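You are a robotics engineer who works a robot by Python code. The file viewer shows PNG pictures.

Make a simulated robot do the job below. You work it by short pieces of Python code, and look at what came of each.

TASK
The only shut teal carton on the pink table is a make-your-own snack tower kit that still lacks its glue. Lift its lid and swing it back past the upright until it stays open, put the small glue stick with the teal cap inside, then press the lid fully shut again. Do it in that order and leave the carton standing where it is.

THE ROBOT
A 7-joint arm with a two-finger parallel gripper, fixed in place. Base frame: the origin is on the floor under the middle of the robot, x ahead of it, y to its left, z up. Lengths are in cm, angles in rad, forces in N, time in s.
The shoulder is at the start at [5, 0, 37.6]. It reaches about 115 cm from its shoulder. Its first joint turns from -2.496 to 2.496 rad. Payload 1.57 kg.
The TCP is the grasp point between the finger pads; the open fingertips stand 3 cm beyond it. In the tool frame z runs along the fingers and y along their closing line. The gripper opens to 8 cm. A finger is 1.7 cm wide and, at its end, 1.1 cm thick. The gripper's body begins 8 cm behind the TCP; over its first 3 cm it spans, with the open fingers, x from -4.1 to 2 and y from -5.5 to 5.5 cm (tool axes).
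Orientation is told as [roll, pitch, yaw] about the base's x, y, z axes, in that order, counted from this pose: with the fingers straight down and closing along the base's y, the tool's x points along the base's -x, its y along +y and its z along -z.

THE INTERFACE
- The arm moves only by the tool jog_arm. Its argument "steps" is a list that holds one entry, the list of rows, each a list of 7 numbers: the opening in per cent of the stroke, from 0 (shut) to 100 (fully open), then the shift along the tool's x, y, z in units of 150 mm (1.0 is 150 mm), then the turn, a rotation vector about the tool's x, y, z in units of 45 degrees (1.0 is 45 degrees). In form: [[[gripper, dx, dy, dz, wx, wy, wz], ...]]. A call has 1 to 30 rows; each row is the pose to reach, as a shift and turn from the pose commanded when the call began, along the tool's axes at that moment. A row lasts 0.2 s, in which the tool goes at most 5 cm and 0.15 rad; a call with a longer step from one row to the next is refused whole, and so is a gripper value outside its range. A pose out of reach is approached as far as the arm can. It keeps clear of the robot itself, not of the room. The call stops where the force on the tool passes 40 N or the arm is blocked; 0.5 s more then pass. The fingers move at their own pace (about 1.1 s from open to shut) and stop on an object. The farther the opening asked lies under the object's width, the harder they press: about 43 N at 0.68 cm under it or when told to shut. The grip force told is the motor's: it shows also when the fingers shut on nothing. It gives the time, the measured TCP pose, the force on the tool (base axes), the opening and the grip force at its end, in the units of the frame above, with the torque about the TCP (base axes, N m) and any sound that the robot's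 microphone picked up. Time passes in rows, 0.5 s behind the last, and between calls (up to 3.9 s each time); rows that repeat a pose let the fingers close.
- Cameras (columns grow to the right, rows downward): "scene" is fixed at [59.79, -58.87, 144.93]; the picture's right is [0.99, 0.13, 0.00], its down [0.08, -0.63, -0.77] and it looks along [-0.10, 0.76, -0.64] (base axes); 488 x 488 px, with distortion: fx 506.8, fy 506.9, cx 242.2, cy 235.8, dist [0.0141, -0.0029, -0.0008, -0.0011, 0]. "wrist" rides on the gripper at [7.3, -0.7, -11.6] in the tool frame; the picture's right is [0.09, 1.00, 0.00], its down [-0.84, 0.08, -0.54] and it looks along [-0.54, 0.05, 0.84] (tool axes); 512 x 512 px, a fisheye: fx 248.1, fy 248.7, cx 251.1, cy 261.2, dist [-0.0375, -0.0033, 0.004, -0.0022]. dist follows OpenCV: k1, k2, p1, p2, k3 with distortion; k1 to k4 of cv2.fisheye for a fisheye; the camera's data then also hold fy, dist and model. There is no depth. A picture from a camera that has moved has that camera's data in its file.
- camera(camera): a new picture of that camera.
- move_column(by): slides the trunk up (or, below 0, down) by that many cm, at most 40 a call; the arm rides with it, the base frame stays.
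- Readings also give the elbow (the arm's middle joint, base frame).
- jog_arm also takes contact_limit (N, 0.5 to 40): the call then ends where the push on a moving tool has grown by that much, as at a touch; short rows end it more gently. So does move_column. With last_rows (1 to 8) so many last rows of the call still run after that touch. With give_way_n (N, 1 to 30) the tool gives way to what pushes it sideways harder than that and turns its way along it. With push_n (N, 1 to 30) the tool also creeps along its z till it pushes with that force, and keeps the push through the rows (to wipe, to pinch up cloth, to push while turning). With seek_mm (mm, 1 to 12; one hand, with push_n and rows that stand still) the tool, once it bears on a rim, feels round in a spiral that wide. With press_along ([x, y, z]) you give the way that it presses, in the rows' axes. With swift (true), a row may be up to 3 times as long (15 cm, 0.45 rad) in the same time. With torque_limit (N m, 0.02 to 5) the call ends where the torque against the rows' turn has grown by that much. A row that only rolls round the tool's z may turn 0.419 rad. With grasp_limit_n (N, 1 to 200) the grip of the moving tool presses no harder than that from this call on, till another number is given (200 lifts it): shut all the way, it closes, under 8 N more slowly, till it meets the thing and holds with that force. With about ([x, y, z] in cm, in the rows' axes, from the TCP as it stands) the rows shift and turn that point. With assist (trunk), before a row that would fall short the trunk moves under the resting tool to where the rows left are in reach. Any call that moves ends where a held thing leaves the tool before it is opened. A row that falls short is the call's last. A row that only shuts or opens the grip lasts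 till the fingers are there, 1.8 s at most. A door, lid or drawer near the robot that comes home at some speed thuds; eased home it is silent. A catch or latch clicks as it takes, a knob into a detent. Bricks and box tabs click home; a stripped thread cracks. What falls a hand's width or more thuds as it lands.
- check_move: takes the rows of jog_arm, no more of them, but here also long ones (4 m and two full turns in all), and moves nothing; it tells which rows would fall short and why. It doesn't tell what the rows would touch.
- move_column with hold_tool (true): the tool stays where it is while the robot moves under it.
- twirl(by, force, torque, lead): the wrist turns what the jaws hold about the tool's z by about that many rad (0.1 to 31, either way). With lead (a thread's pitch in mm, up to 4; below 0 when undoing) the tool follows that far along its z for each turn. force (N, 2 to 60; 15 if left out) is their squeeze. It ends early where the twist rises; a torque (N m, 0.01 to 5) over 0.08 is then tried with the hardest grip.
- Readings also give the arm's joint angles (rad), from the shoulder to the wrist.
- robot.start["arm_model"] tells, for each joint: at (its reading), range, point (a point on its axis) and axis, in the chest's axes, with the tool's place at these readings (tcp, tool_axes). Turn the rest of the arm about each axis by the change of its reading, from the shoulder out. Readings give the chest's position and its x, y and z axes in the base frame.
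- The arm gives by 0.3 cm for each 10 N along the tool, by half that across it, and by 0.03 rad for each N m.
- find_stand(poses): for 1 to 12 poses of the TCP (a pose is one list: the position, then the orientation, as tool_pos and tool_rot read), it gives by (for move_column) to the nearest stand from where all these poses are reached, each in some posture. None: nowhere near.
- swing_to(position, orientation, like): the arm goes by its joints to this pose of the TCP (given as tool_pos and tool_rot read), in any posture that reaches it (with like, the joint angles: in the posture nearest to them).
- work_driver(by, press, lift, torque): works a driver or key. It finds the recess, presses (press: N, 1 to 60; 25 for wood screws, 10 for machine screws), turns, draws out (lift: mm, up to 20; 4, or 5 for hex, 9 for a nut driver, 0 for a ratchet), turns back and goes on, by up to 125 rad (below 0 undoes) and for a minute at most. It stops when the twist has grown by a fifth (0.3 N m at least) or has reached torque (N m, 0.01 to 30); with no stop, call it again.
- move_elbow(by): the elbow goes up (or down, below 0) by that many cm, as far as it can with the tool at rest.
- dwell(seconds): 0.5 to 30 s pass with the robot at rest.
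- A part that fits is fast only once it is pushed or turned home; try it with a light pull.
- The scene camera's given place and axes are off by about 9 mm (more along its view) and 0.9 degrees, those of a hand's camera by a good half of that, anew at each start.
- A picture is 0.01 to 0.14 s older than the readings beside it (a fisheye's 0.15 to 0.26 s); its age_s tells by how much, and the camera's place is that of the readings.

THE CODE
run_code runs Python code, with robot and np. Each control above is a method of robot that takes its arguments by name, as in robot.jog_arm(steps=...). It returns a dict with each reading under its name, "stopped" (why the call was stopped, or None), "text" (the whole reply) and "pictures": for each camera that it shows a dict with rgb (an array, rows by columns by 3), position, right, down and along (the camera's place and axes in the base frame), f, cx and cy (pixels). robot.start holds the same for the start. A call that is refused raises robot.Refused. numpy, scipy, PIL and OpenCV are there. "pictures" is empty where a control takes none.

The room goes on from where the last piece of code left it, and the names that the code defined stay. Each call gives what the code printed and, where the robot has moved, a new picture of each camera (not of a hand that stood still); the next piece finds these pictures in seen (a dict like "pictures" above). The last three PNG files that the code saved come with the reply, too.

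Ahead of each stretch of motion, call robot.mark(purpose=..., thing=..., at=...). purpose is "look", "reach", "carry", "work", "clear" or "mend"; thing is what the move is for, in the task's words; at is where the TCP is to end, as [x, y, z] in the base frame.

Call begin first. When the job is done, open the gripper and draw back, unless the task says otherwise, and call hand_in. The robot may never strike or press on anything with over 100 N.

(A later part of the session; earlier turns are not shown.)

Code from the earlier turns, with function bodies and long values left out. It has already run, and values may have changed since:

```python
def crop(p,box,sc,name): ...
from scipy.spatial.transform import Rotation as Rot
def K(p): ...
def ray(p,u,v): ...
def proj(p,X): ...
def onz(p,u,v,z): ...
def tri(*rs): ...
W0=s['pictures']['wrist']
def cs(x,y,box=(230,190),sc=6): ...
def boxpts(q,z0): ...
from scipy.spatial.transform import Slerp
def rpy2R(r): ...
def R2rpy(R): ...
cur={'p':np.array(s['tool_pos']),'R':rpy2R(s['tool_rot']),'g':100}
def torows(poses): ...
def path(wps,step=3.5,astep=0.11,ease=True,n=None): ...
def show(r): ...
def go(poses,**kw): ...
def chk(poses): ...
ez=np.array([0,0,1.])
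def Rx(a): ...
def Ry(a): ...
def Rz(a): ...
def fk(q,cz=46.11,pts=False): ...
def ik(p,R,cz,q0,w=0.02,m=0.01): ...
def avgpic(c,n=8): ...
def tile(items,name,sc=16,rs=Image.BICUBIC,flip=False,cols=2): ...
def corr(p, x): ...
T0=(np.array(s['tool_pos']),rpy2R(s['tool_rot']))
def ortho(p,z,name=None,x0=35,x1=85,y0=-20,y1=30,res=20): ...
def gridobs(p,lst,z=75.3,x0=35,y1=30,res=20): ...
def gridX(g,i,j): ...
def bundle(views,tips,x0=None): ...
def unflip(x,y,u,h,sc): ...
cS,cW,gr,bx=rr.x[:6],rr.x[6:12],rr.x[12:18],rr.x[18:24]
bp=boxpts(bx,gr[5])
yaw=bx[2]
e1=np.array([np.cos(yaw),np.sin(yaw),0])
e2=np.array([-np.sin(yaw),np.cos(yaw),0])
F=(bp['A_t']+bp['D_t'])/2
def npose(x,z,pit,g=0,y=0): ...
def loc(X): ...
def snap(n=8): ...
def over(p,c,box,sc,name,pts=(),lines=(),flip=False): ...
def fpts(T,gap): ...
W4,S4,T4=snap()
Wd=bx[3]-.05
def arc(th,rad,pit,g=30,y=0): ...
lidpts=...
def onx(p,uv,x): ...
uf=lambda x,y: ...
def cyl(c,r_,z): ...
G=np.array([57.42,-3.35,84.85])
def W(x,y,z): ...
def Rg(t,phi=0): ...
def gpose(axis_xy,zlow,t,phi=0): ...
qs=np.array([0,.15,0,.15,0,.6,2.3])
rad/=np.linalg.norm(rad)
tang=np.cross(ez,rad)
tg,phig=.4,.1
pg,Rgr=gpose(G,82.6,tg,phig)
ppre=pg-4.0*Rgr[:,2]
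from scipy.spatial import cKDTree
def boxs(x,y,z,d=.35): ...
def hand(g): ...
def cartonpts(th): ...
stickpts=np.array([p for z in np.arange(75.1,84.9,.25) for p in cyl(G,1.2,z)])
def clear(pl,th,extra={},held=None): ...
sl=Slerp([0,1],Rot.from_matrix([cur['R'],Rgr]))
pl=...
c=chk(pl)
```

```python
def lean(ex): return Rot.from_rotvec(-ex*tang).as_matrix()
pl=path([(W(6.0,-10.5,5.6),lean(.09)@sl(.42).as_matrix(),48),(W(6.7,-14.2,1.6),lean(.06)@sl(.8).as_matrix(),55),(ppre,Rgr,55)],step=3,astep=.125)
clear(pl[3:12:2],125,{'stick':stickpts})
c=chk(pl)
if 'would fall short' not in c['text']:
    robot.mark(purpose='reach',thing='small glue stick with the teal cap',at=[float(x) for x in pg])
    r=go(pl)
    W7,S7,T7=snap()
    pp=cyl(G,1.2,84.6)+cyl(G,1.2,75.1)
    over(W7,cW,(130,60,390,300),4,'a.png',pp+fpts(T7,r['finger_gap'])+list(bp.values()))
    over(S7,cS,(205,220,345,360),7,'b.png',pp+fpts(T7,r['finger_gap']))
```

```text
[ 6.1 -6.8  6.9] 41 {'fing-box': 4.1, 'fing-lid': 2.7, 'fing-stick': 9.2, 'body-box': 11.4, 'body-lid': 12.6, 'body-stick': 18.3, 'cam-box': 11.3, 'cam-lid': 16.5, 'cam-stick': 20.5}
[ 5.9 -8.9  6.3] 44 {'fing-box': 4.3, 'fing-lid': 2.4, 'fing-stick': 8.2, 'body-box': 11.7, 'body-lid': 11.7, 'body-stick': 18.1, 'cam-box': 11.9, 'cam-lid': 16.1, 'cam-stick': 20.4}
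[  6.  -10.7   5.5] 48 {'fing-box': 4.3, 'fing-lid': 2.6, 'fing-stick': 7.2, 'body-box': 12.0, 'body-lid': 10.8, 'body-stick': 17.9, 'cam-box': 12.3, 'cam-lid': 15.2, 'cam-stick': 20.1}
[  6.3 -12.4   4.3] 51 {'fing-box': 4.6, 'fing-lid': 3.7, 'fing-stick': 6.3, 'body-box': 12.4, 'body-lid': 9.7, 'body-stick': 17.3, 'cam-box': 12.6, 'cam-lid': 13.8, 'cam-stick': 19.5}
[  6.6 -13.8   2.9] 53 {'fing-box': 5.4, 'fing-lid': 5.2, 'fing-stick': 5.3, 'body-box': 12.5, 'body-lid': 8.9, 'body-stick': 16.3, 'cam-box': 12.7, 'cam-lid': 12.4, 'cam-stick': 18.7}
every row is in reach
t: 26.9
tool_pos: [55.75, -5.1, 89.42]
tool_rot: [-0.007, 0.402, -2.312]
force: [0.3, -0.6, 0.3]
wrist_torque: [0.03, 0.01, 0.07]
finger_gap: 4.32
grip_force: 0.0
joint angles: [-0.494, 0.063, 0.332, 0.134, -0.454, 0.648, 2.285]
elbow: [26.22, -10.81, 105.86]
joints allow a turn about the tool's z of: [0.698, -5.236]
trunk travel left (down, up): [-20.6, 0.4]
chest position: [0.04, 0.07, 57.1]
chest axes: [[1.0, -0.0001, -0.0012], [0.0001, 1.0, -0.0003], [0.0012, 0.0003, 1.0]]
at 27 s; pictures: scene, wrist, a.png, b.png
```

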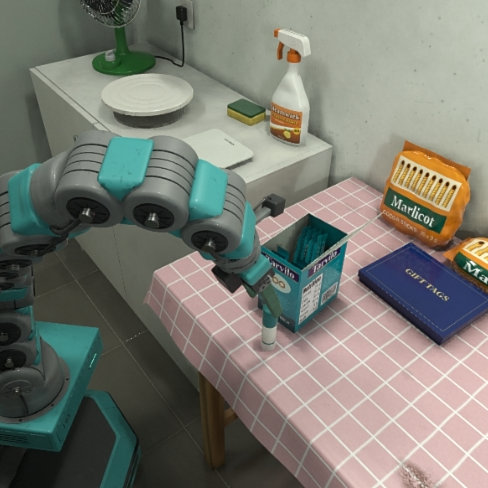

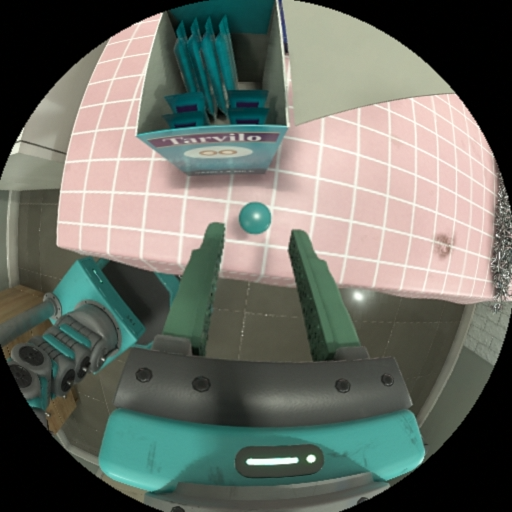

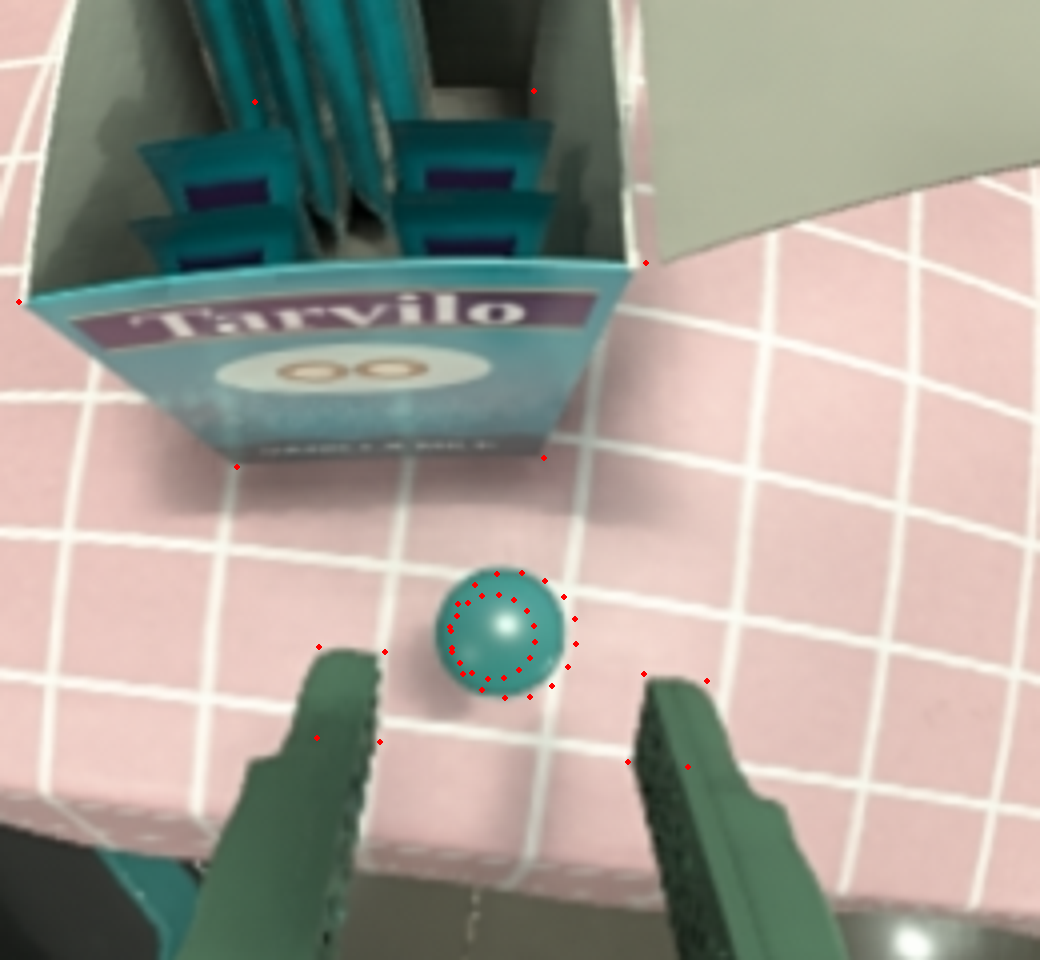

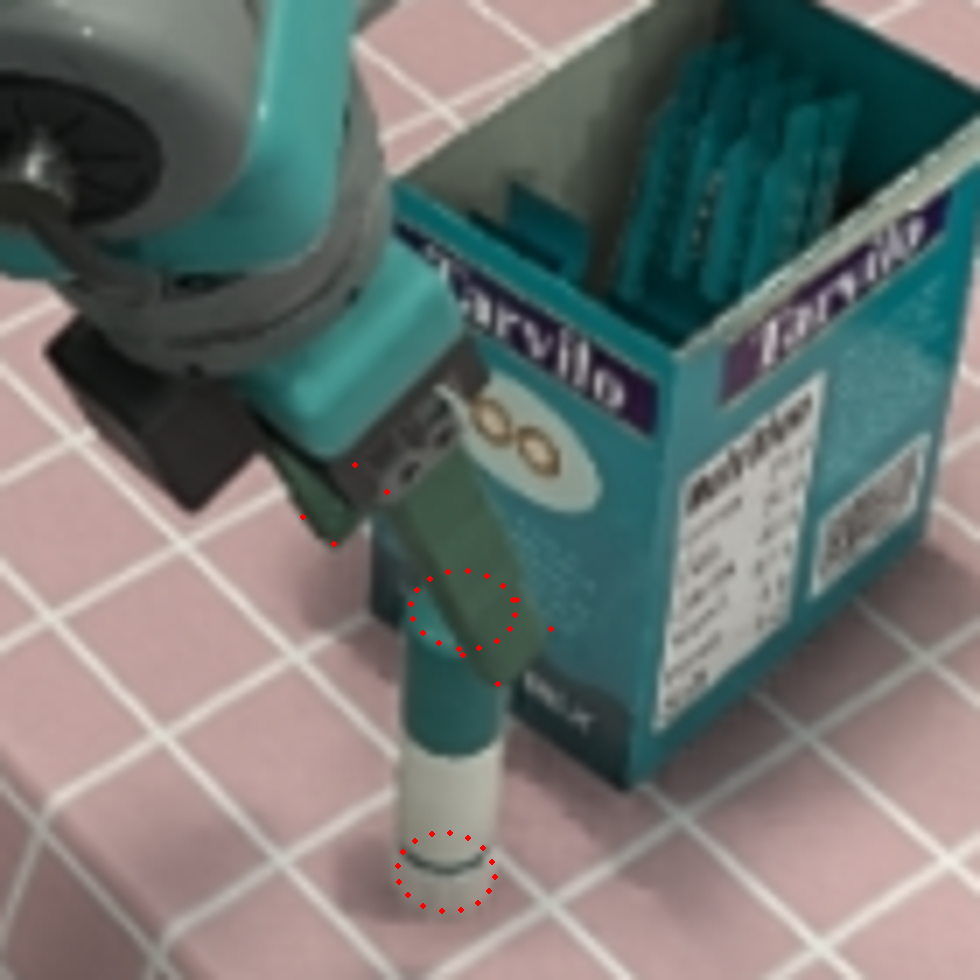

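```python
W7c=corr(W7,cW);u7=lambda x,y:cs(x,y,box=(130,60),sc=4)
G2=onz(W7c,*u7(500,632),84.6);print(G2,loc(G2),loc(W7c['position']))
for n,xy in dict(f1=(325,252),f2=(380,238),floorC=(530,88),floorBack=(435,88),Ab=(235,463),Bb=(540,455)).items():print(n,loc(onz(W7c,*u7(*xy),75.2)))
for n,xy in dict(a1=(140,147),a1b=(292,128),a2=(392,120),a2b=(552,122)).items():print(n,loc(onz(W7c,*u7(*xy),88.5)))
for n,xy in dict(A=(26,300),B=(636,266)).items():print(n,loc(onz(W7c,*u7(*xy),90.35)))
Wg=dict(W7);Wg['rgb']=255*(avgpic('wrist',16)['rgb']/255)**.6;over(Wg,cW,(130,0,310,150),7,'a.png')
```

```text
[57.255 -3.157 84.6  ] [  7.092 -11.511  -5.927] [  6.198 -11.64   12.799]
f1 [  2.522   0.291 -15.327]
f2 [  4.159   0.679 -15.327]
floorC [  8.762   6.399 -15.327]
floorBack [  5.778   6.381 -15.327]
Ab [ -0.028  -6.275 -15.327]
Bb [  8.75   -6.33  -15.327]
a1 [ 0.994 -2.846 -2.027]
a1b [ 3.628 -2.849 -2.027]
a2 [ 5.278 -2.815 -2.027]
a2b [ 7.89  -2.863 -2.027]
A [ 0.04  -6.306 -0.177]
B [ 8.767 -6.367 -0.177]
at 27 s; pictures: a.png
```

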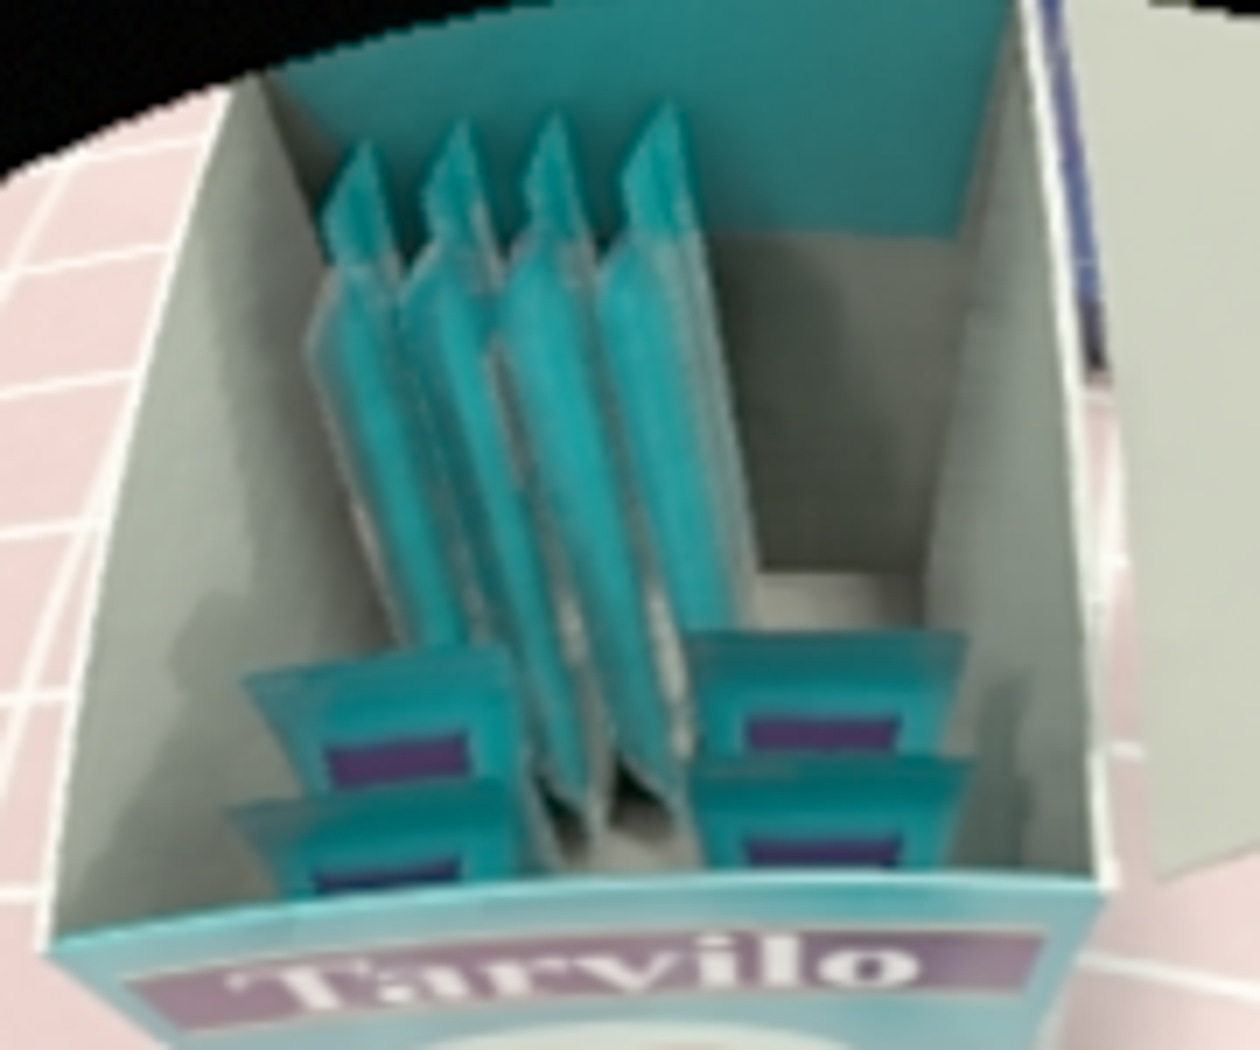

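```python
G=np.array([57.27,-3.18,84.85])
pg,Rgr=gpose(G,82.45,tg,phig)
pl=path([(pg,Rgr,50)],step=1.1)
pl+=[(pg,Rgr,0)]
robot.mark(purpose='reach',thing='small glue stick with the teal cap',at=[float(x) for x in pg])
r=go(pl,grasp_limit_n=15)
W8,S8,T8=snap()
pp=cyl(G,1.2,84.6)+cyl(G,1.2,75.1)
over(W8,cW,(180,170,340,330),6,'a.png',pp+fpts(T8,r['finger_gap']))
over(S8,cS,(225,250,325,360),8,'b.png',pp+fpts(T8,r['finger_gap']))
```

```text
t: 30.2
tool_pos: [56.64, -3.7, 85.49]
tool_rot: [0.001, 0.399, -2.313]
force: [0.0, 0.7, 0.4]
wrist_torque: [0.0, 0.01, 0.03]
finger_gap: 2.36
grip_force: 12.4
joint angles: [-0.457, 0.047, 0.347, 0.195, -0.466, 0.586, 2.34]
elbow: [26.12, -11.45, 104.43]
joints allow a turn about the tool's z of: [0.698, -5.411]
trunk travel left (down, up): [-20.6, 0.4]
chest position: [0.04, 0.07, 57.1]
chest axes: [[1.0, 0.0, -0.0012], [0.0, 1.0, -0.0004], [0.0012, 0.0004, 1.0]]
at 30 s; pictures: scene, wrist, a.png, b.png
```

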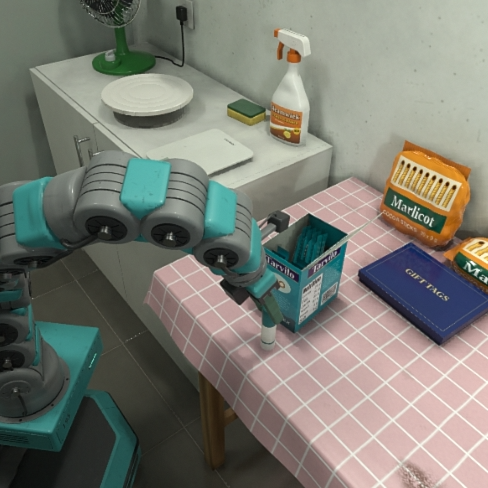

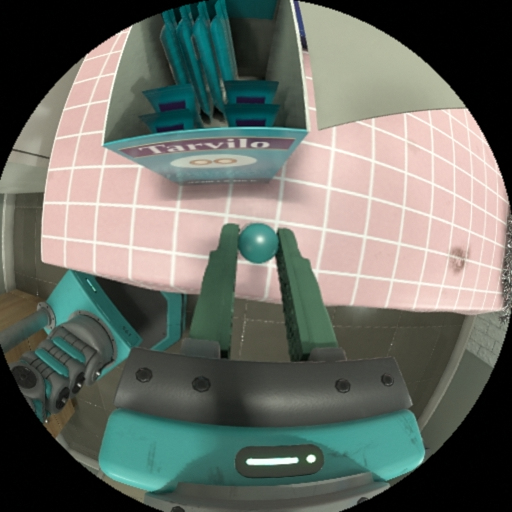

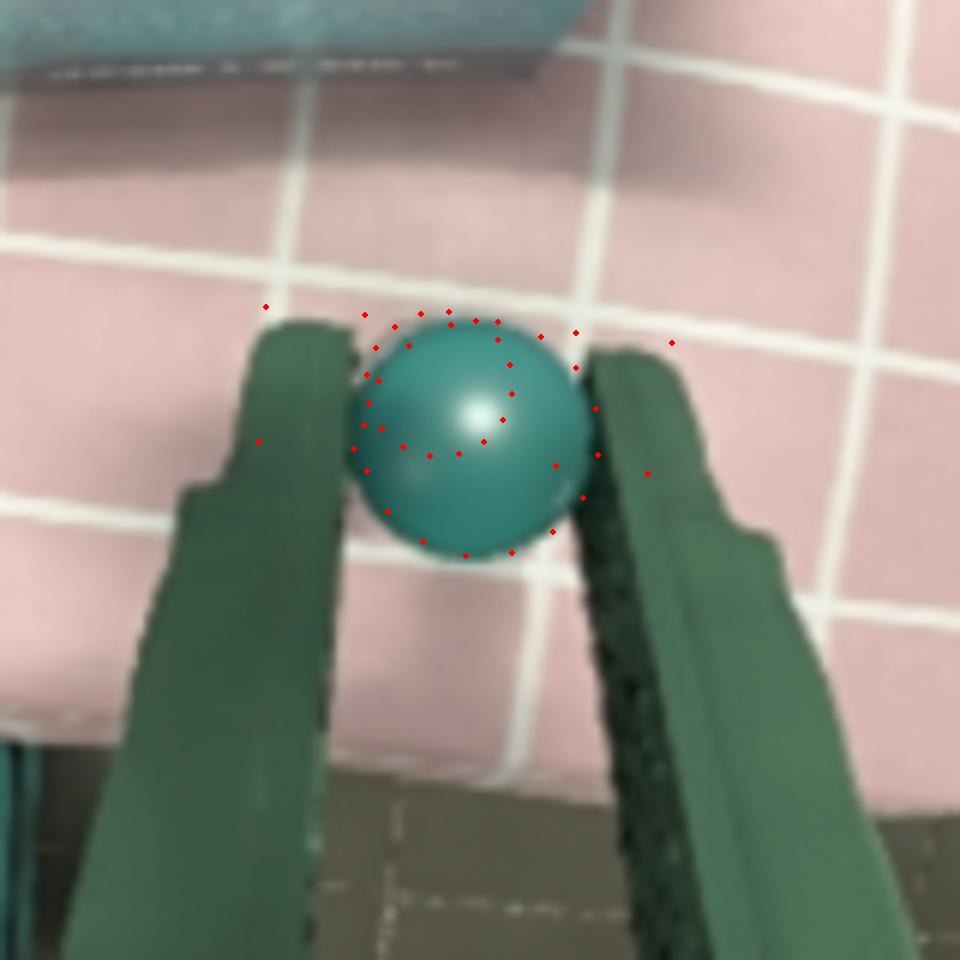

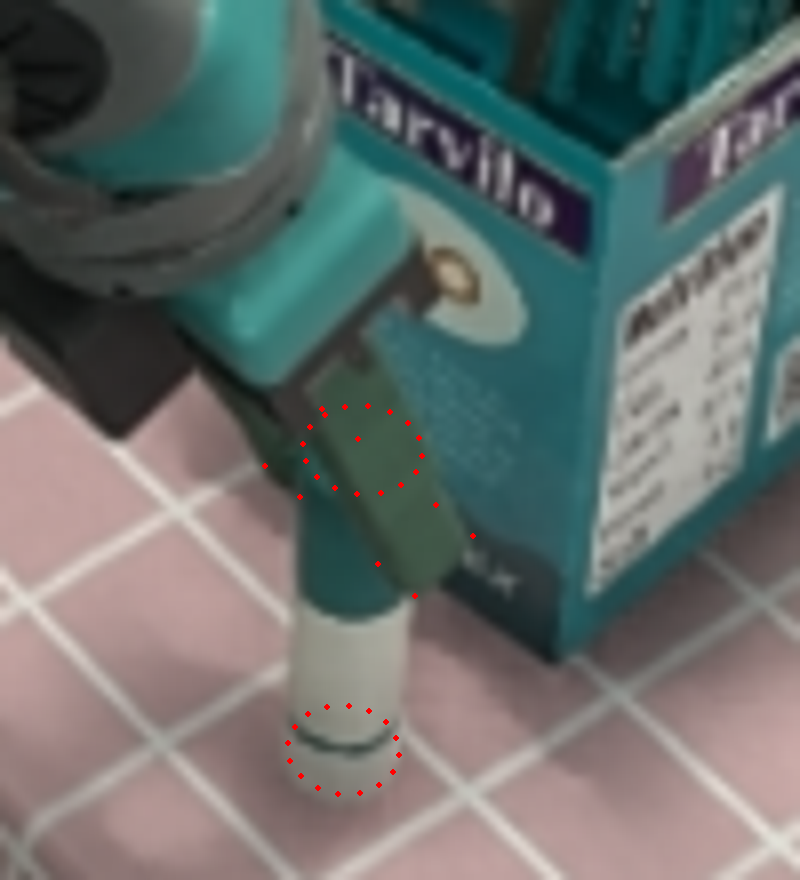

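```python
foot0=np.array([G[0],G[1],75.1]);footT=Rgr.T@(foot0-pg)
heldT=(np.array([p for z in np.arange(75.1,84.9,.25) for p in cyl(G,1.2,z)])-pg)@Rgr
def spose(x,y,z,lx=0,ly=0,g=0,dphi=0):
    # foot at local (x,y,z); the stick's top leans by lx toward +e1 and ly toward +e2
    R=Rot.from_rotvec(lx*e2-ly*e1).as_matrix()@Rz(dphi)@Rgr
    return (W(x,y,z)-R@footT,R,g)
pl=path([spose(7.0,-11.4,-11,0,0),spose(6.7,-10.3,-2.2,-.13,-.11),spose(6.3,-7.9,1.4,-.2,-.17),spose(6.0,-4.2,1.6,-.21,-.17),spose(6.0,0.2,0.3,-.22,-.12)],step=2.6)
clear(pl,125,held=heldT)
c=chk(pl)
if 'would fall short' not in c['text']:
    robot.mark(purpose='carry',thing='small glue stick with the teal cap (into the carton)',at=[float(x) for x in spose(6,-.6,-15.3,-.1,.1)[0]])
    r=go(pl)
    W9,S9,T9=snap()
    pp=list((T9[0]+heldT@T9[1].T)[:16])+list((T9[0]+heldT@T9[1].T)[-16:])
    Wg=dict(W9);Wg['rgb']=255*(W9['rgb']/255)**.7
    over(Wg,cW,(170,160,350,340),6,'a.png',pp+list(bp.values()))
    over(S9,cS,(235,150,385,320),6,'b.png',pp)
```

```text
[  7.  -12.3  -3.7] 0 {'fing-box': 3.9, 'fing-lid': 6.0, 'body-box': 8.1, 'body-lid': 6.8, 'cam-box': 9.0, 'cam-lid': 5.3, 'stick-box': 3.9, 'stick-lid': 5.9}
[  7.  -12.2  -1.8] 0 {'fing-box': 3.8, 'fing-lid': 5.4, 'body-box': 9.2, 'body-lid': 7.3, 'cam-box': 10.7, 'cam-lid': 6.4, 'stick-box': 3.9, 'stick-lid': 4.8}
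[  6.8 -12.2   0.3] 0 {'fing-box': 3.7, 'fing-lid': 4.5, 'body-box': 10.8, 'body-lid': 8.1, 'cam-box': 12.6, 'cam-lid': 8.1, 'stick-box': 3.7, 'stick-lid': 4.2}
[  6.4 -12.3   2.7] 0 {'fing-box': 3.8, 'fing-lid': 4.1, 'body-box': 12.8, 'body-lid': 9.3, 'cam-box': 14.9, 'cam-lid': 10.6, 'stick-box': 3.5, 'stick-lid': 4.3}
[  5.8 -12.4   5.2] 0 {'fing-box': 4.8, 'fing-lid': 5.0, 'body-box': 14.8, 'body-lid': 11.1, 'cam-box': 17.2, 'cam-lid': 13.3, 'stick-box': 3.3, 'stick-lid': 4.2}
[  5.3 -12.2   7.6] 0 {'fing-box': 6.6, 'fing-lid': 6.1, 'body-box': 16.8, 'body-lid': 13.0, 'cam-box': 19.4, 'cam-lid': 15.7, 'stick-box': 2.8, 'stick-lid': 3.6}
[  4.7 -11.3  10.3] 0 {'fing-box': 8.3, 'fing-lid': 7.4, 'body-box': 18.4, 'body-lid': 15.0, 'cam-box': 21.6, 'cam-lid': 18.1, 'stick-box': 1.7, 'stick-lid': 2.4}
[ 4.  -9.7 11.2] 0 {'fing-box': 8.6, 'fing-lid': 7.9, 'body-box': 18.2, 'body-lid': 15.4, 'cam-box': 22.0, 'cam-lid': 18.9, 'stick-box': 1.5, 'stick-lid': 2.4}
[ 3.8 -7.2 11.3] 0 {'fing-box': 8.4, 'fing-lid': 7.6, 'body-box': 17.0, 'body-lid': 14.4, 'cam-box': 21.7, 'cam-lid': 18.6, 'stick-box': 1.6, 'stick-lid': 2.4}
[ 3.7 -5.1 11.2] 0 {'fing-box': 8.5, 'fing-lid': 7.6, 'body-box': 16.1, 'body-lid': 13.3, 'cam-box': 21.5, 'cam-lid': 18.4, 'stick-box': 2.5, 'stick-lid': 2.3}
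[ 3.7 -3.2 10.7] 0 {'fing-box': 8.4, 'fing-lid': 7.3, 'body-box': 15.2, 'body-lid': 12.3, 'cam-box': 21.0, 'cam-lid': 18.1, 'stick-box': 2.2, 'stick-lid': 2.0}
[ 3.7 -1.8 10.1] 0 {'fing-box': 7.9, 'fing-lid': 7.0, 'body-box': 14.4, 'body-lid': 11.4, 'cam-box': 20.4, 'cam-lid': 17.7, 'stick-box': 1.8, 'stick-lid': 1.7}
every row is in reach
t: 33.0
tool_pos: [60.2, 6.51, 100.8]
tool_rot: [0.242, 0.528, -2.203]
force: [0.3, 0.5, -0.3]
wrist_torque: [0.03, 0.02, 0.02]
finger_gap: 2.36
grip_force: 12.6
joint angles: [-0.572, 0.136, 0.199, 0.019, -0.291, 0.67, 2.358]
elbow: [28.36, 0.25, 108.47]
joints allow a turn about the tool's z of: [0.698, -5.236]
trunk travel left (down, up): [-20.6, 0.4]
chest position: [0.05, 0.12, 57.1]
chest axes: [[1.0, 0.0, -0.0014], [0.0, 1.0, -0.0012], [0.0014, 0.0012, 1.0]]
at 33 s; pictures: scene, wrist, a.png, b.png
```

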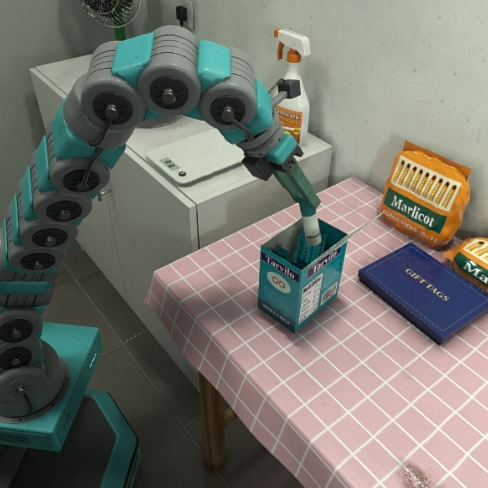

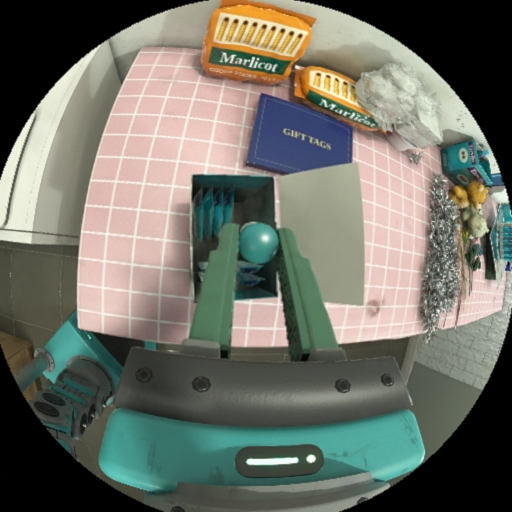

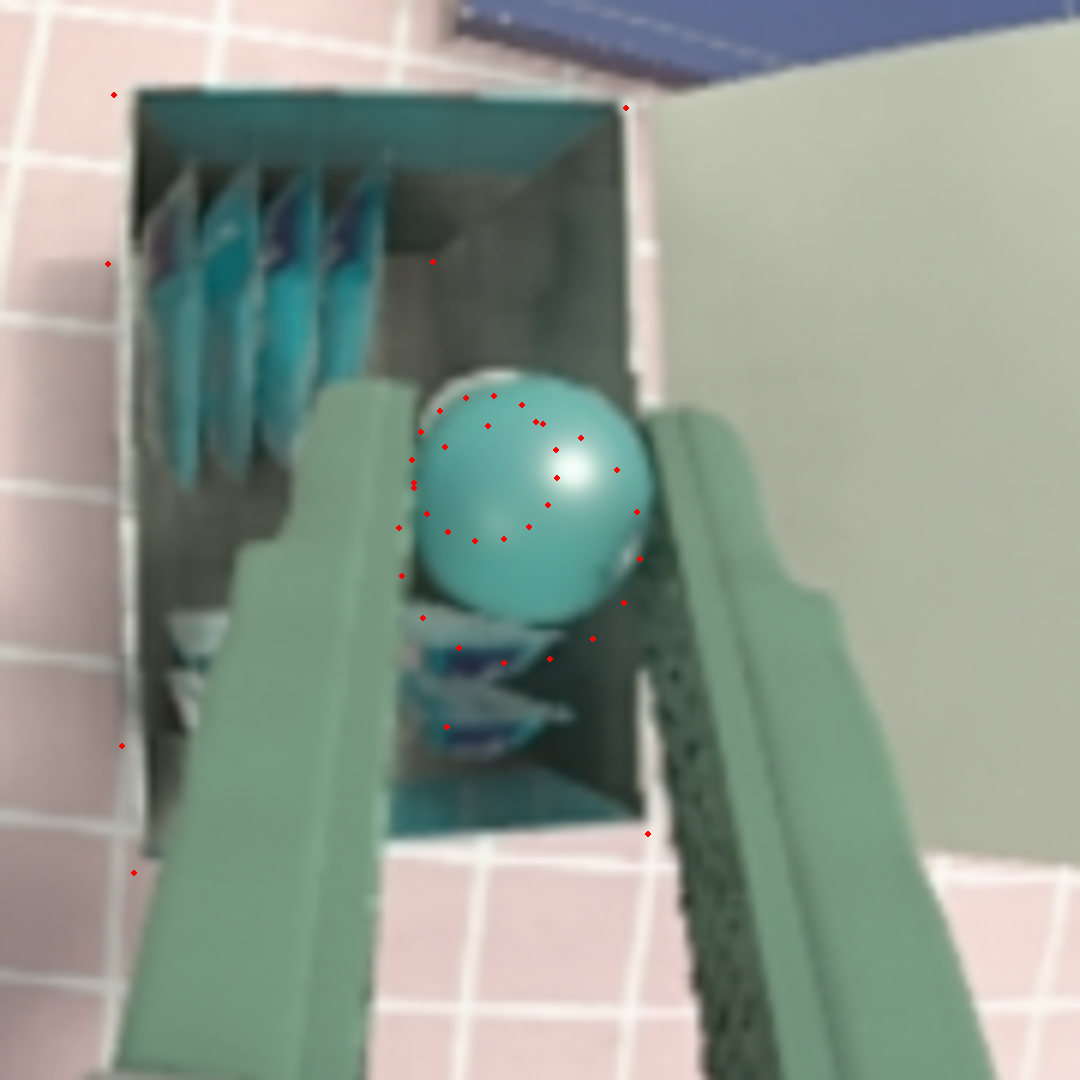

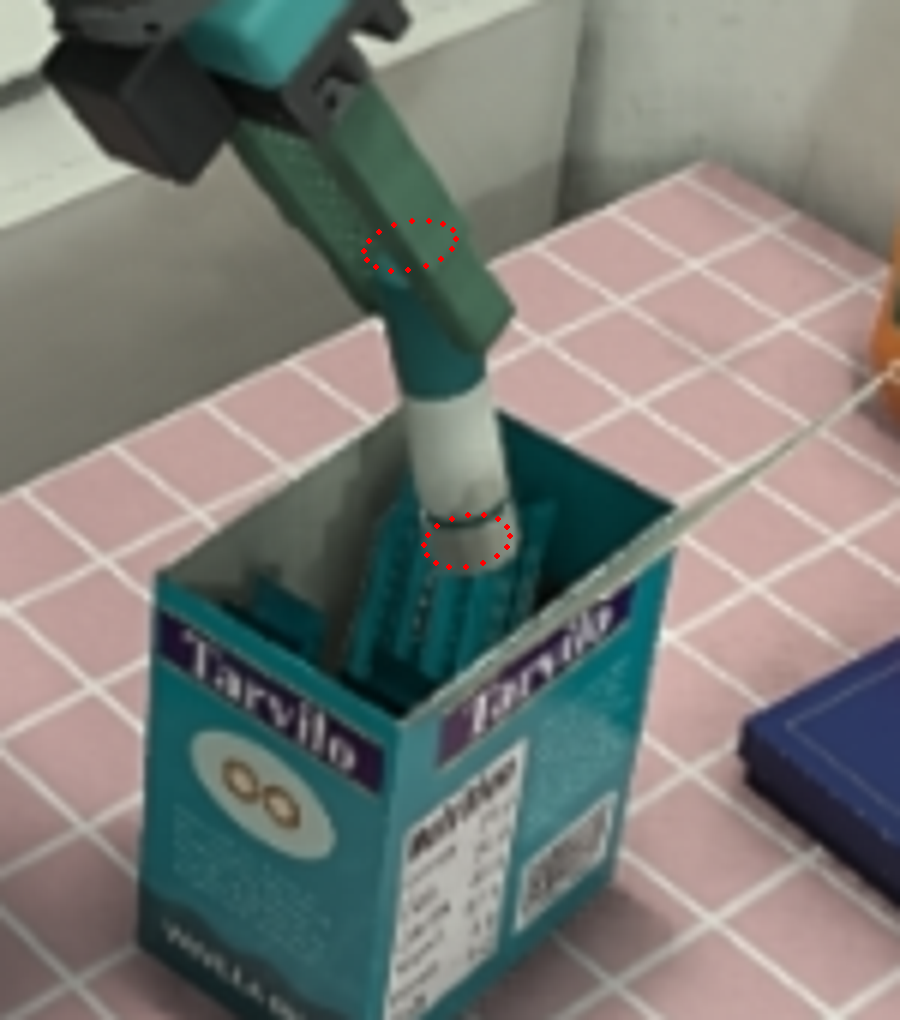

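```python
def camB(p):
    B=np.stack([p['right'],p['down'],p['along']],1);U,_,Vt=np.linalg.svd(B);return U@Vt
CB=T0[1].T@camB(W0);CP=T0[1].T@(W0['position']-T0[0])
for Wx,Tx in((W0,T0),(W4,T4),(W8,T8),(W9,T9),(W7,T7)):print(Tx[1].T@(Wx['position']-Tx[0]),Rot.from_matrix(CB.T@Tx[1].T@camB(Wx)).as_rotvec())
CB=T8[1].T@camB(W8);CP=T8[1].T@(W8['position']-T8[0])
def tool_of(p):
    R=camB(p)@CB.T;return p['position']-R@CP,R
T9=tool_of(W9);print('foot',loc(T9[0]+T9[1]@footT),T9[0],cur['p'],R2rpy(T9[1]),R2rpy(cur['R']))
W9c=corr(W9,cW);u9=lambda x,y:cs(x,y,box=(170,160),sc=6);print(loc(W9c['position']))
for n,xy in dict(D=(130,88),C=(625,100),B=(648,818),A=(142,856)).items():print(n,loc(onz(W9c,*u9(*xy),90.35)))
for n,xy in dict(f1=(188,490),f2=(238,482),f3=(282,468),floorC=(438,252)).items():print(n,loc(onz(W9c,*u9(*xy),75.6)))
for n,xy in dict(a1=(168,615),a2=(415,603),a2b=(565,634),a3b=(572,714),d4=(388,152),d1=(192,160)).items():print(n,loc(onz(W9c,*u9(*xy),88.5)))
for a,b in(((168,615),(140,147)),((565,634),(552,122)),((572,714),(555,193))):
    X,e=tri(ray(W9c,*u9(*a)),ray(W7c,*u7(*b)));print(loc(X),e)
X,e=tri(ray(W9c,*u9(388,152)),ray(W7c,*cs(672,97,box=(130,0),sc=7)));print(loc(X),e)
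```

```text
[  7.333  -0.597 -11.785] [ 0. -0. -0.]
[  7.162  -0.728 -11.561] [0.001 0.003 0.002]
[  7.331  -0.588 -11.821] [ 0.001 -0.     0.001]
[  7.673  -0.509 -11.578] [ 0.     0.001 -0.   ]
[  7.375  -0.655 -11.616] [-0.     0.002  0.003]
foot [6.155 0.362 0.428] [ 60.557   6.733 100.791] [ 60.342   6.647 100.663] [ 0.244  0.527 -2.201] [ 0.24   0.531 -2.204]
[-0.176 -0.997 23.95 ]
D [ 0.271  6.536 -0.177]
C [ 8.932  6.569 -0.177]
B [ 8.94  -6.144 -0.177]
A [ 0.156 -6.144 -0.177]
f1 [  2.037   0.255 -14.927]
f2 [  3.36    0.421 -14.927]
f3 [  4.535   0.753 -14.927]
floorC [  8.902   6.535 -14.927]
a1 [ 0.877 -2.314 -2.027]
a2 [ 5.285 -2.29  -2.027]
a2b [ 8.074 -2.973 -2.027]
a3b [ 8.171 -4.456 -2.027]
d4 [ 5.004  5.908 -2.027]
d1 [ 1.44   5.734 -2.027]
[ 0.829 -2.394 -2.71 ] [0.08822364063765407, 0.08822364063765929]
[ 7.929 -2.973 -1.788] [0.06906220622903855, 0.06906220622904809]
[ 7.951 -4.438 -1.677] [0.10701104112392207, 0.10701104112391975]
[ 4.92   5.829 -1.778] [0.03616004721380195, 0.036160047213806626]
at 33 s; pictures: none, as the robot has not moved
```

```python
L2W=lambda v:F+v@np.stack([e1,e2,ez])
sa=np.vstack([boxs((.9,3.7),(-3.5,-2.3),(-15.3,-3.8),.2),boxs((5.2,8),(-3.5,-2.3),(-15.3,-3.8),.2),boxs((.9,8),(-3,-2.75),(-3.8,-1.8),.2)])
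sd_=boxs((.8,5.8),(0,2.7),(-15,-1.3),.2);sd_[:,1]+=.2+(sd_[:,2]+15)*3.2/13.7
sach={'sA':L2W(sa),'sD':L2W(sd_)}
pl=path([spose(6.6,.5,-4,-.21,-.04,0,.04),spose(6.8,.25,-8,-.18,.03,0,.08),spose(6.8,-.2,-12,-.15,.08,0,.1),spose(6.75,-.45,-14.2,-.14,.09,0,.1)],step=1.6)
clear(pl+[spose(6.75,-.5,-15.1,-.14,.09,0,.1)][:0],125,held=heldT) if 0 else None
clear([(p,R,30) for p,R,g in pl]+[spose(6.75,-.5,-15.1,-.14,.09,30,.1),spose(6.75,-.5,-15.1,-.14,.09,38,.1)],125,sach,held=heldT)
c=chk(pl)
```

```text
[ 3.9 -1.5  9.3] 30 {'fing-box': 6.4, 'fing-lid': 5.6, 'fing-sA': 7.9, 'fing-sD': 8.2, 'body-box': 13.6, 'body-lid': 10.6, 'body-sA': 16.2, 'body-sD': 18.6, 'cam-box': 19.6, 'cam-lid': 16.9, 'cam-sA': 21.3, 'cam-sD': 21.5, 'stick-box': 1.6, 'stick-lid': 1.6, 'stick-sA': 2.2, 'stick-sD': 2.1}
[ 4.1 -1.2  8.2] 30 {'fing-box': 5.5, 'fing-lid': 4.8, 'fing-sA': 7.0, 'fing-sD': 7.1, 'body-box': 12.6, 'body-lid': 9.7, 'body-sA': 15.2, 'body-sD': 17.5, 'cam-box': 18.5, 'cam-lid': 16.0, 'cam-sA': 20.2, 'cam-sD': 20.3, 'stick-box': 1.4, 'stick-lid': 1.7, 'stick-sA': 2.0, 'stick-sD': 1.7}
[ 4.3 -0.9  6.9] 30 {'fing-box': 4.5, 'fing-lid': 3.8, 'fing-sA': 5.8, 'fing-sD': 5.8, 'body-box': 11.5, 'body-lid': 8.6, 'body-sA': 14.0, 'body-sD': 16.3, 'cam-box': 17.2, 'cam-lid': 14.9, 'cam-sA': 19.0, 'cam-sD': 18.9, 'stick-box': 1.2, 'stick-lid': 1.8, 'stick-sA': 1.7, 'stick-sD': 1.3}
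[ 4.5 -0.6  5.5] 30 {'fing-box': 3.4, 'fing-lid': 2.8, 'fing-sA': 4.7, 'fing-sD': 4.4, 'body-box': 10.2, 'body-lid': 7.4, 'body-sA': 12.7, 'body-sD': 14.9, 'cam-box': 15.8, 'cam-lid': 13.7, 'cam-sA': 17.6, 'cam-sD': 17.4, 'stick-box': 1.1, 'stick-lid': 1.9, 'stick-sA': 1.6, 'stick-sD': 1.1}
[ 4.7 -0.4  4. ] 30 {'fing-box': 2.0, 'fing-lid': 1.8, 'fing-sA': 3.6, 'fing-sD': 3.0, 'body-box': 8.9, 'body-lid': 6.2, 'body-sA': 11.4, 'body-sD': 13.5, 'cam-box': 14.3, 'cam-lid': 12.5, 'cam-sA': 16.2, 'cam-sD': 15.9, 'stick-box': 1.0, 'stick-lid': 2.0, 'stick-sA': 1.5, 'stick-sD': 0.9}
[ 4.9 -0.3  2.4] 30 {'fing-box': 1.1, 'fing-lid': 1.1, 'fing-sA': 2.9, 'fing-sD': 1.9, 'body-box': 7.6, 'body-lid': 5.1, 'body-sA': 10.1, 'body-sD': 12.0, 'cam-box': 12.8, 'cam-lid': 11.3, 'cam-sA': 14.8, 'cam-sD': 14.3, 'stick-box': 0.9, 'stick-lid': 2.2, 'stick-sA': 1.4, 'stick-sD': 0.7}
[ 5.1 -0.2  0.9] 30 {'fing-box': 1.0, 'fing-lid': 1.2, 'fing-sA': 2.4, 'fing-sD': 1.5, 'body-box': 6.2, 'body-lid': 4.0, 'body-sA': 8.8, 'body-sD': 10.6, 'cam-box': 11.3, 'cam-lid': 10.2, 'cam-sA': 13.4, 'cam-sD': 12.8, 'stick-box': 0.9, 'stick-lid': 2.4, 'stick-sA': 1.3, 'stick-sD': 0.5}
[ 5.2 -0.2 -0.6] 30 {'fing-box': 0.9, 'fing-lid': 0.9, 'fing-sA': 1.7, 'fing-sD': 1.2, 'body-box': 4.9, 'body-lid': 3.0, 'body-sA': 7.5, 'body-sD': 9.3, 'cam-box': 9.9, 'cam-lid': 9.2, 'cam-sA': 12.1, 'cam-sD': 11.3, 'stick-box': 0.9, 'stick-lid': 2.5, 'stick-sA': 1.1, 'stick-sD': 0.4}
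[ 5.3 -0.2 -1.9] 30 {'fing-box': 0.9, 'fing-lid': 1.0, 'fing-sA': 1.3, 'fing-sD': 1.0, 'body-box': 3.8, 'body-lid': 2.1, 'body-sA': 6.4, 'body-sD': 8.1, 'cam-box': 8.6, 'cam-lid': 8.2, 'cam-sA': 10.9, 'cam-sD': 10.0, 'stick-box': 0.9, 'stick-lid': 3.3, 'stick-sA': 0.9, 'stick-sD': 0.3}
[ 5.3 -0.2 -3.1] 30 {'fing-box': 0.8, 'fing-lid': 1.2, 'fing-sA': 0.9, 'fing-sD': 0.8, 'body-box': 2.7, 'body-lid': 1.4, 'body-sA': 5.4, 'body-sD': 7.2, 'cam-box': 7.5, 'cam-lid': 7.5, 'cam-sA': 9.8, 'cam-sD': 9.0, 'stick-box': 0.9, 'stick-lid': 4.2, 'stick-sA': 0.8, 'stick-sD': 0.1}
[ 5.3 -0.3 -4. ] 30 {'fing-box': 0.8, 'fing-lid': 1.3, 'fing-sA': 0.5, 'fing-sD': 0.7, 'body-box': 1.8, 'body-lid': 0.9, 'body-sA': 4.5, 'body-sD': 6.5, 'cam-box': 6.6, 'cam-lid': 6.9, 'cam-sA': 9.0, 'cam-sD': 8.1, 'stick-box': 0.9, 'stick-lid': 4.9, 'stick-sA': 0.7, 'stick-sD': 0.1}
[ 5.3 -0.4 -4.9] 30 {'fing-box': 0.8, 'fing-lid': 1.4, 'fing-sA': 0.2, 'fing-sD': 0.5, 'body-box': 1.0, 'body-lid': 0.5, 'body-sA': 3.7, 'body-sD': 5.9, 'cam-box': 5.7, 'cam-lid': 6.4, 'cam-sA': 8.1, 'cam-sD': 7.3, 'stick-box': 0.2, 'stick-lid': 5.8, 'stick-sA': 0.6, 'stick-sD': 0.1}
[ 5.3 -0.4 -4.9] 38 {'fing-box': 0.5, 'fing-lid': 1.1, 'fing-sA': 0.2, 'fing-sD': 0.5, 'body-box': 1.0, 'body-lid': 0.5, 'body-sA': 3.7, 'body-sD': 5.9, 'cam-box': 5.7, 'cam-lid': 6.4, 'cam-sA': 8.1, 'cam-sD': 7.3, 'stick-box': 0.2, 'stick-lid': 5.8, 'stick-sA': 0.6, 'stick-sD': 0.1}
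every row is in reach
at 33 s; pictures: scene, wrist
```

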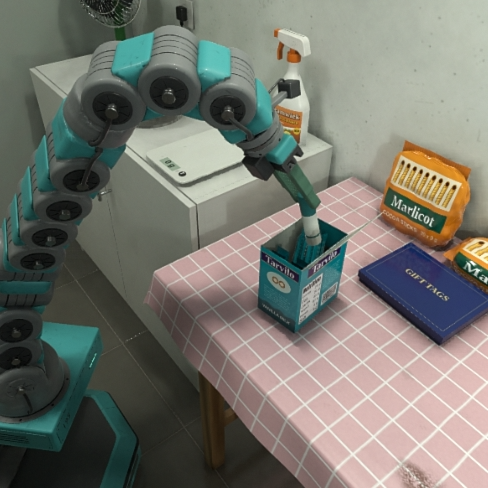

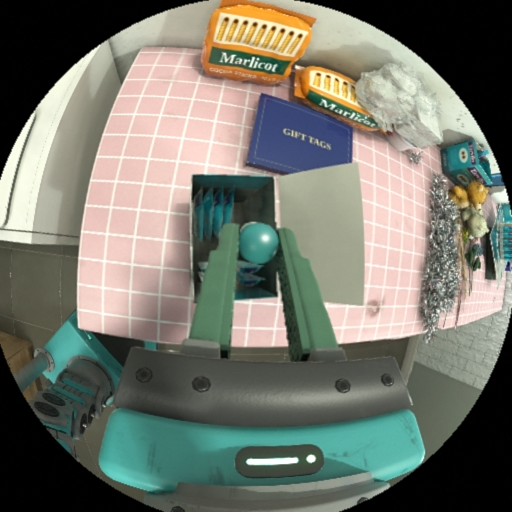

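```python
pl=path([spose(6.6,.4,-4,-.21,-.04,0,.04),spose(6.8,.1,-8,-.185,.035,0,.08),spose(6.85,-.35,-12,-.16,.09,0,.1),spose(6.85,-.55,-14.1,-.155,.105,0,.1)],step=1.3)
c=chk(pl)
if 'would fall short' not in c['text']:
    r=go(pl,contact_limit=5)
    W10,S10,T10=snap();T10=tool_of(W10);print('foot',loc(T10[0]+T10[1]@footT))
    pp=list((T10[0]+heldT@T10[1].T)[:16])+list((T10[0]+heldT@T10[1].T)[-16:])
    Wg=dict(W10);Wg['rgb']=255*(W10['rgb']/255)**.7
    over(Wg,cW,(130,90,390,370),4,'a.png',pp+list(bp.values()))
    over(S10,cS,(235,180,385,350),6,'b.png',list(bp.values())+lidpts(125))
```

```text
every row is in reach
t: 39.1
tool_pos: [62.4, 6.9, 86.6]
tool_rot: [0.163, 0.296, -2.154]
force: [0.5, 0.0, -0.2]
wrist_torque: [-0.01, 0.02, 0.02]
finger_gap: 2.36
grip_force: 12.9
joint angles: [-0.51, 0.126, 0.215, 0.15, -0.34, 0.588, 2.327]
elbow: [31.49, -0.51, 105.52]
joints allow a turn about the tool's z of: [0.698, -5.236]
trunk travel left (down, up): [-20.6, 0.4]
chest position: [0.06, 0.11, 57.1]
chest axes: [[1.0, 0.0, -0.0016], [0.0, 1.0, -0.0011], [0.0016, 0.0011, 1.0]]
foot [  6.764  -0.48  -14.047]
at 39 s; pictures: scene, wrist, a.png, b.png
```

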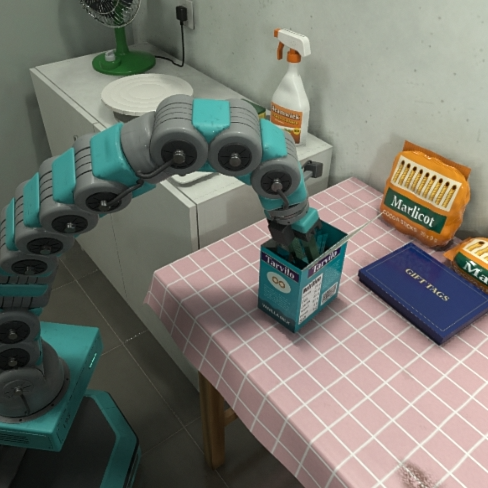

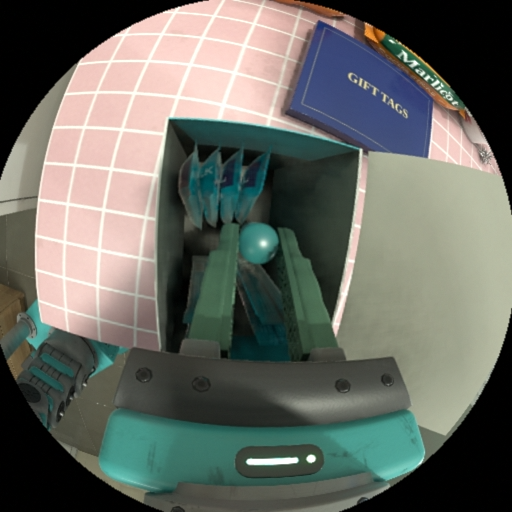

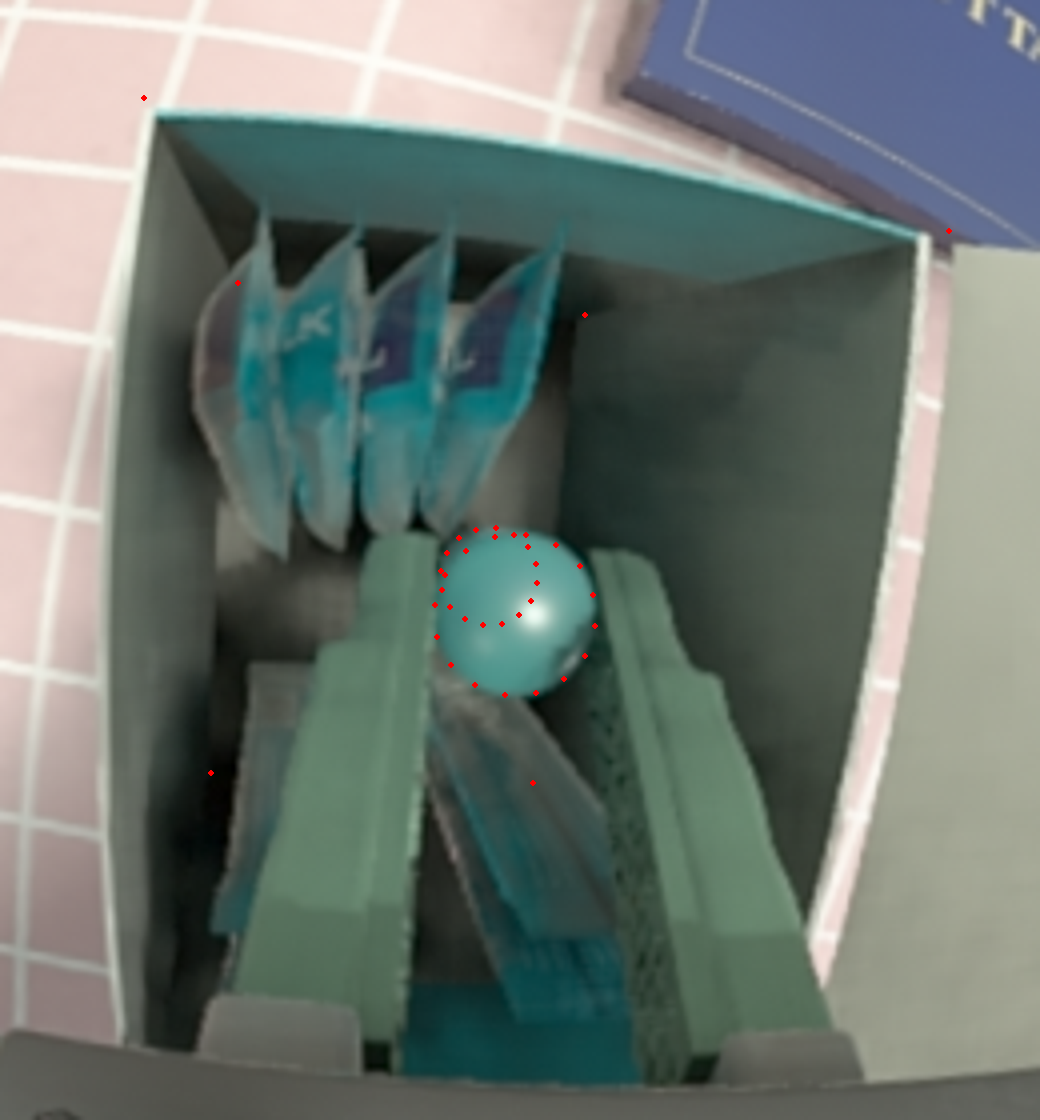

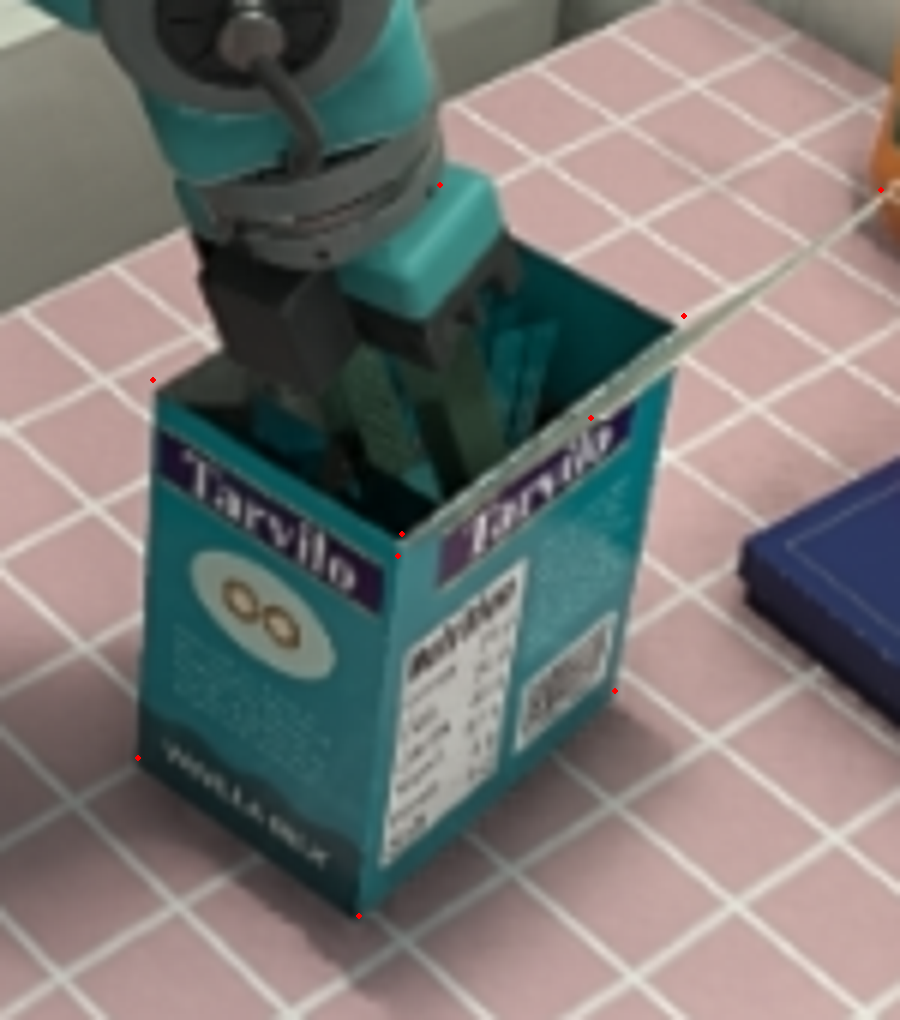

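```python
pl=path([spose(6.78,-.55,-15.4,-.135,.1,0,.1)],n=7,ease=False)
r=go(pl,contact_limit=3)
W11,S11,T11=snap();T11=tool_of(W11);print('foot',loc(T11[0]+T11[1]@footT))
pp=list((T11[0]+heldT@T11[1].T)[:16])+list((T11[0]+heldT@T11[1].T)[-16:])
Wg=dict(W11);Wg['rgb']=255*(W11['rgb']/255)**.7
over(Wg,cW,(130,90,390,370),4,'a.png',pp+list(bp.values()))
over(S11,cS,(235,180,385,350),6,'b.png',list(bp.values())+lidpts(125))
```

```text
t: 40.8
tool_pos: [62.45, 6.91, 86.12]
tool_rot: [0.151, 0.292, -2.159]
force: [0.1, 0.0, 1.2]
wrist_torque: [0.01, -0.04, 0.04]
finger_gap: 2.36
grip_force: 12.9
joint angles: [-0.508, 0.127, 0.22, 0.154, -0.337, 0.585, 2.325]
elbow: [31.9, -0.46, 105.15]
joints allow a turn about the tool's z of: [0.698, -5.236]
trunk travel left (down, up): [-20.6, 0.4]
chest position: [0.06, 0.11, 57.1]
chest axes: [[1.0, 0.0, -0.0016], [0.0, 1.0, -0.0011], [0.0016, 0.0011, 1.0]]
stopped in row 6: the force on the tool changed by as much as was asked; the commanded pose now lies on the row's line, as far along as the tool got
foot [  6.779  -0.417 -14.76 ]
at 41 s; pictures: scene, wrist, a.png, b.png
```

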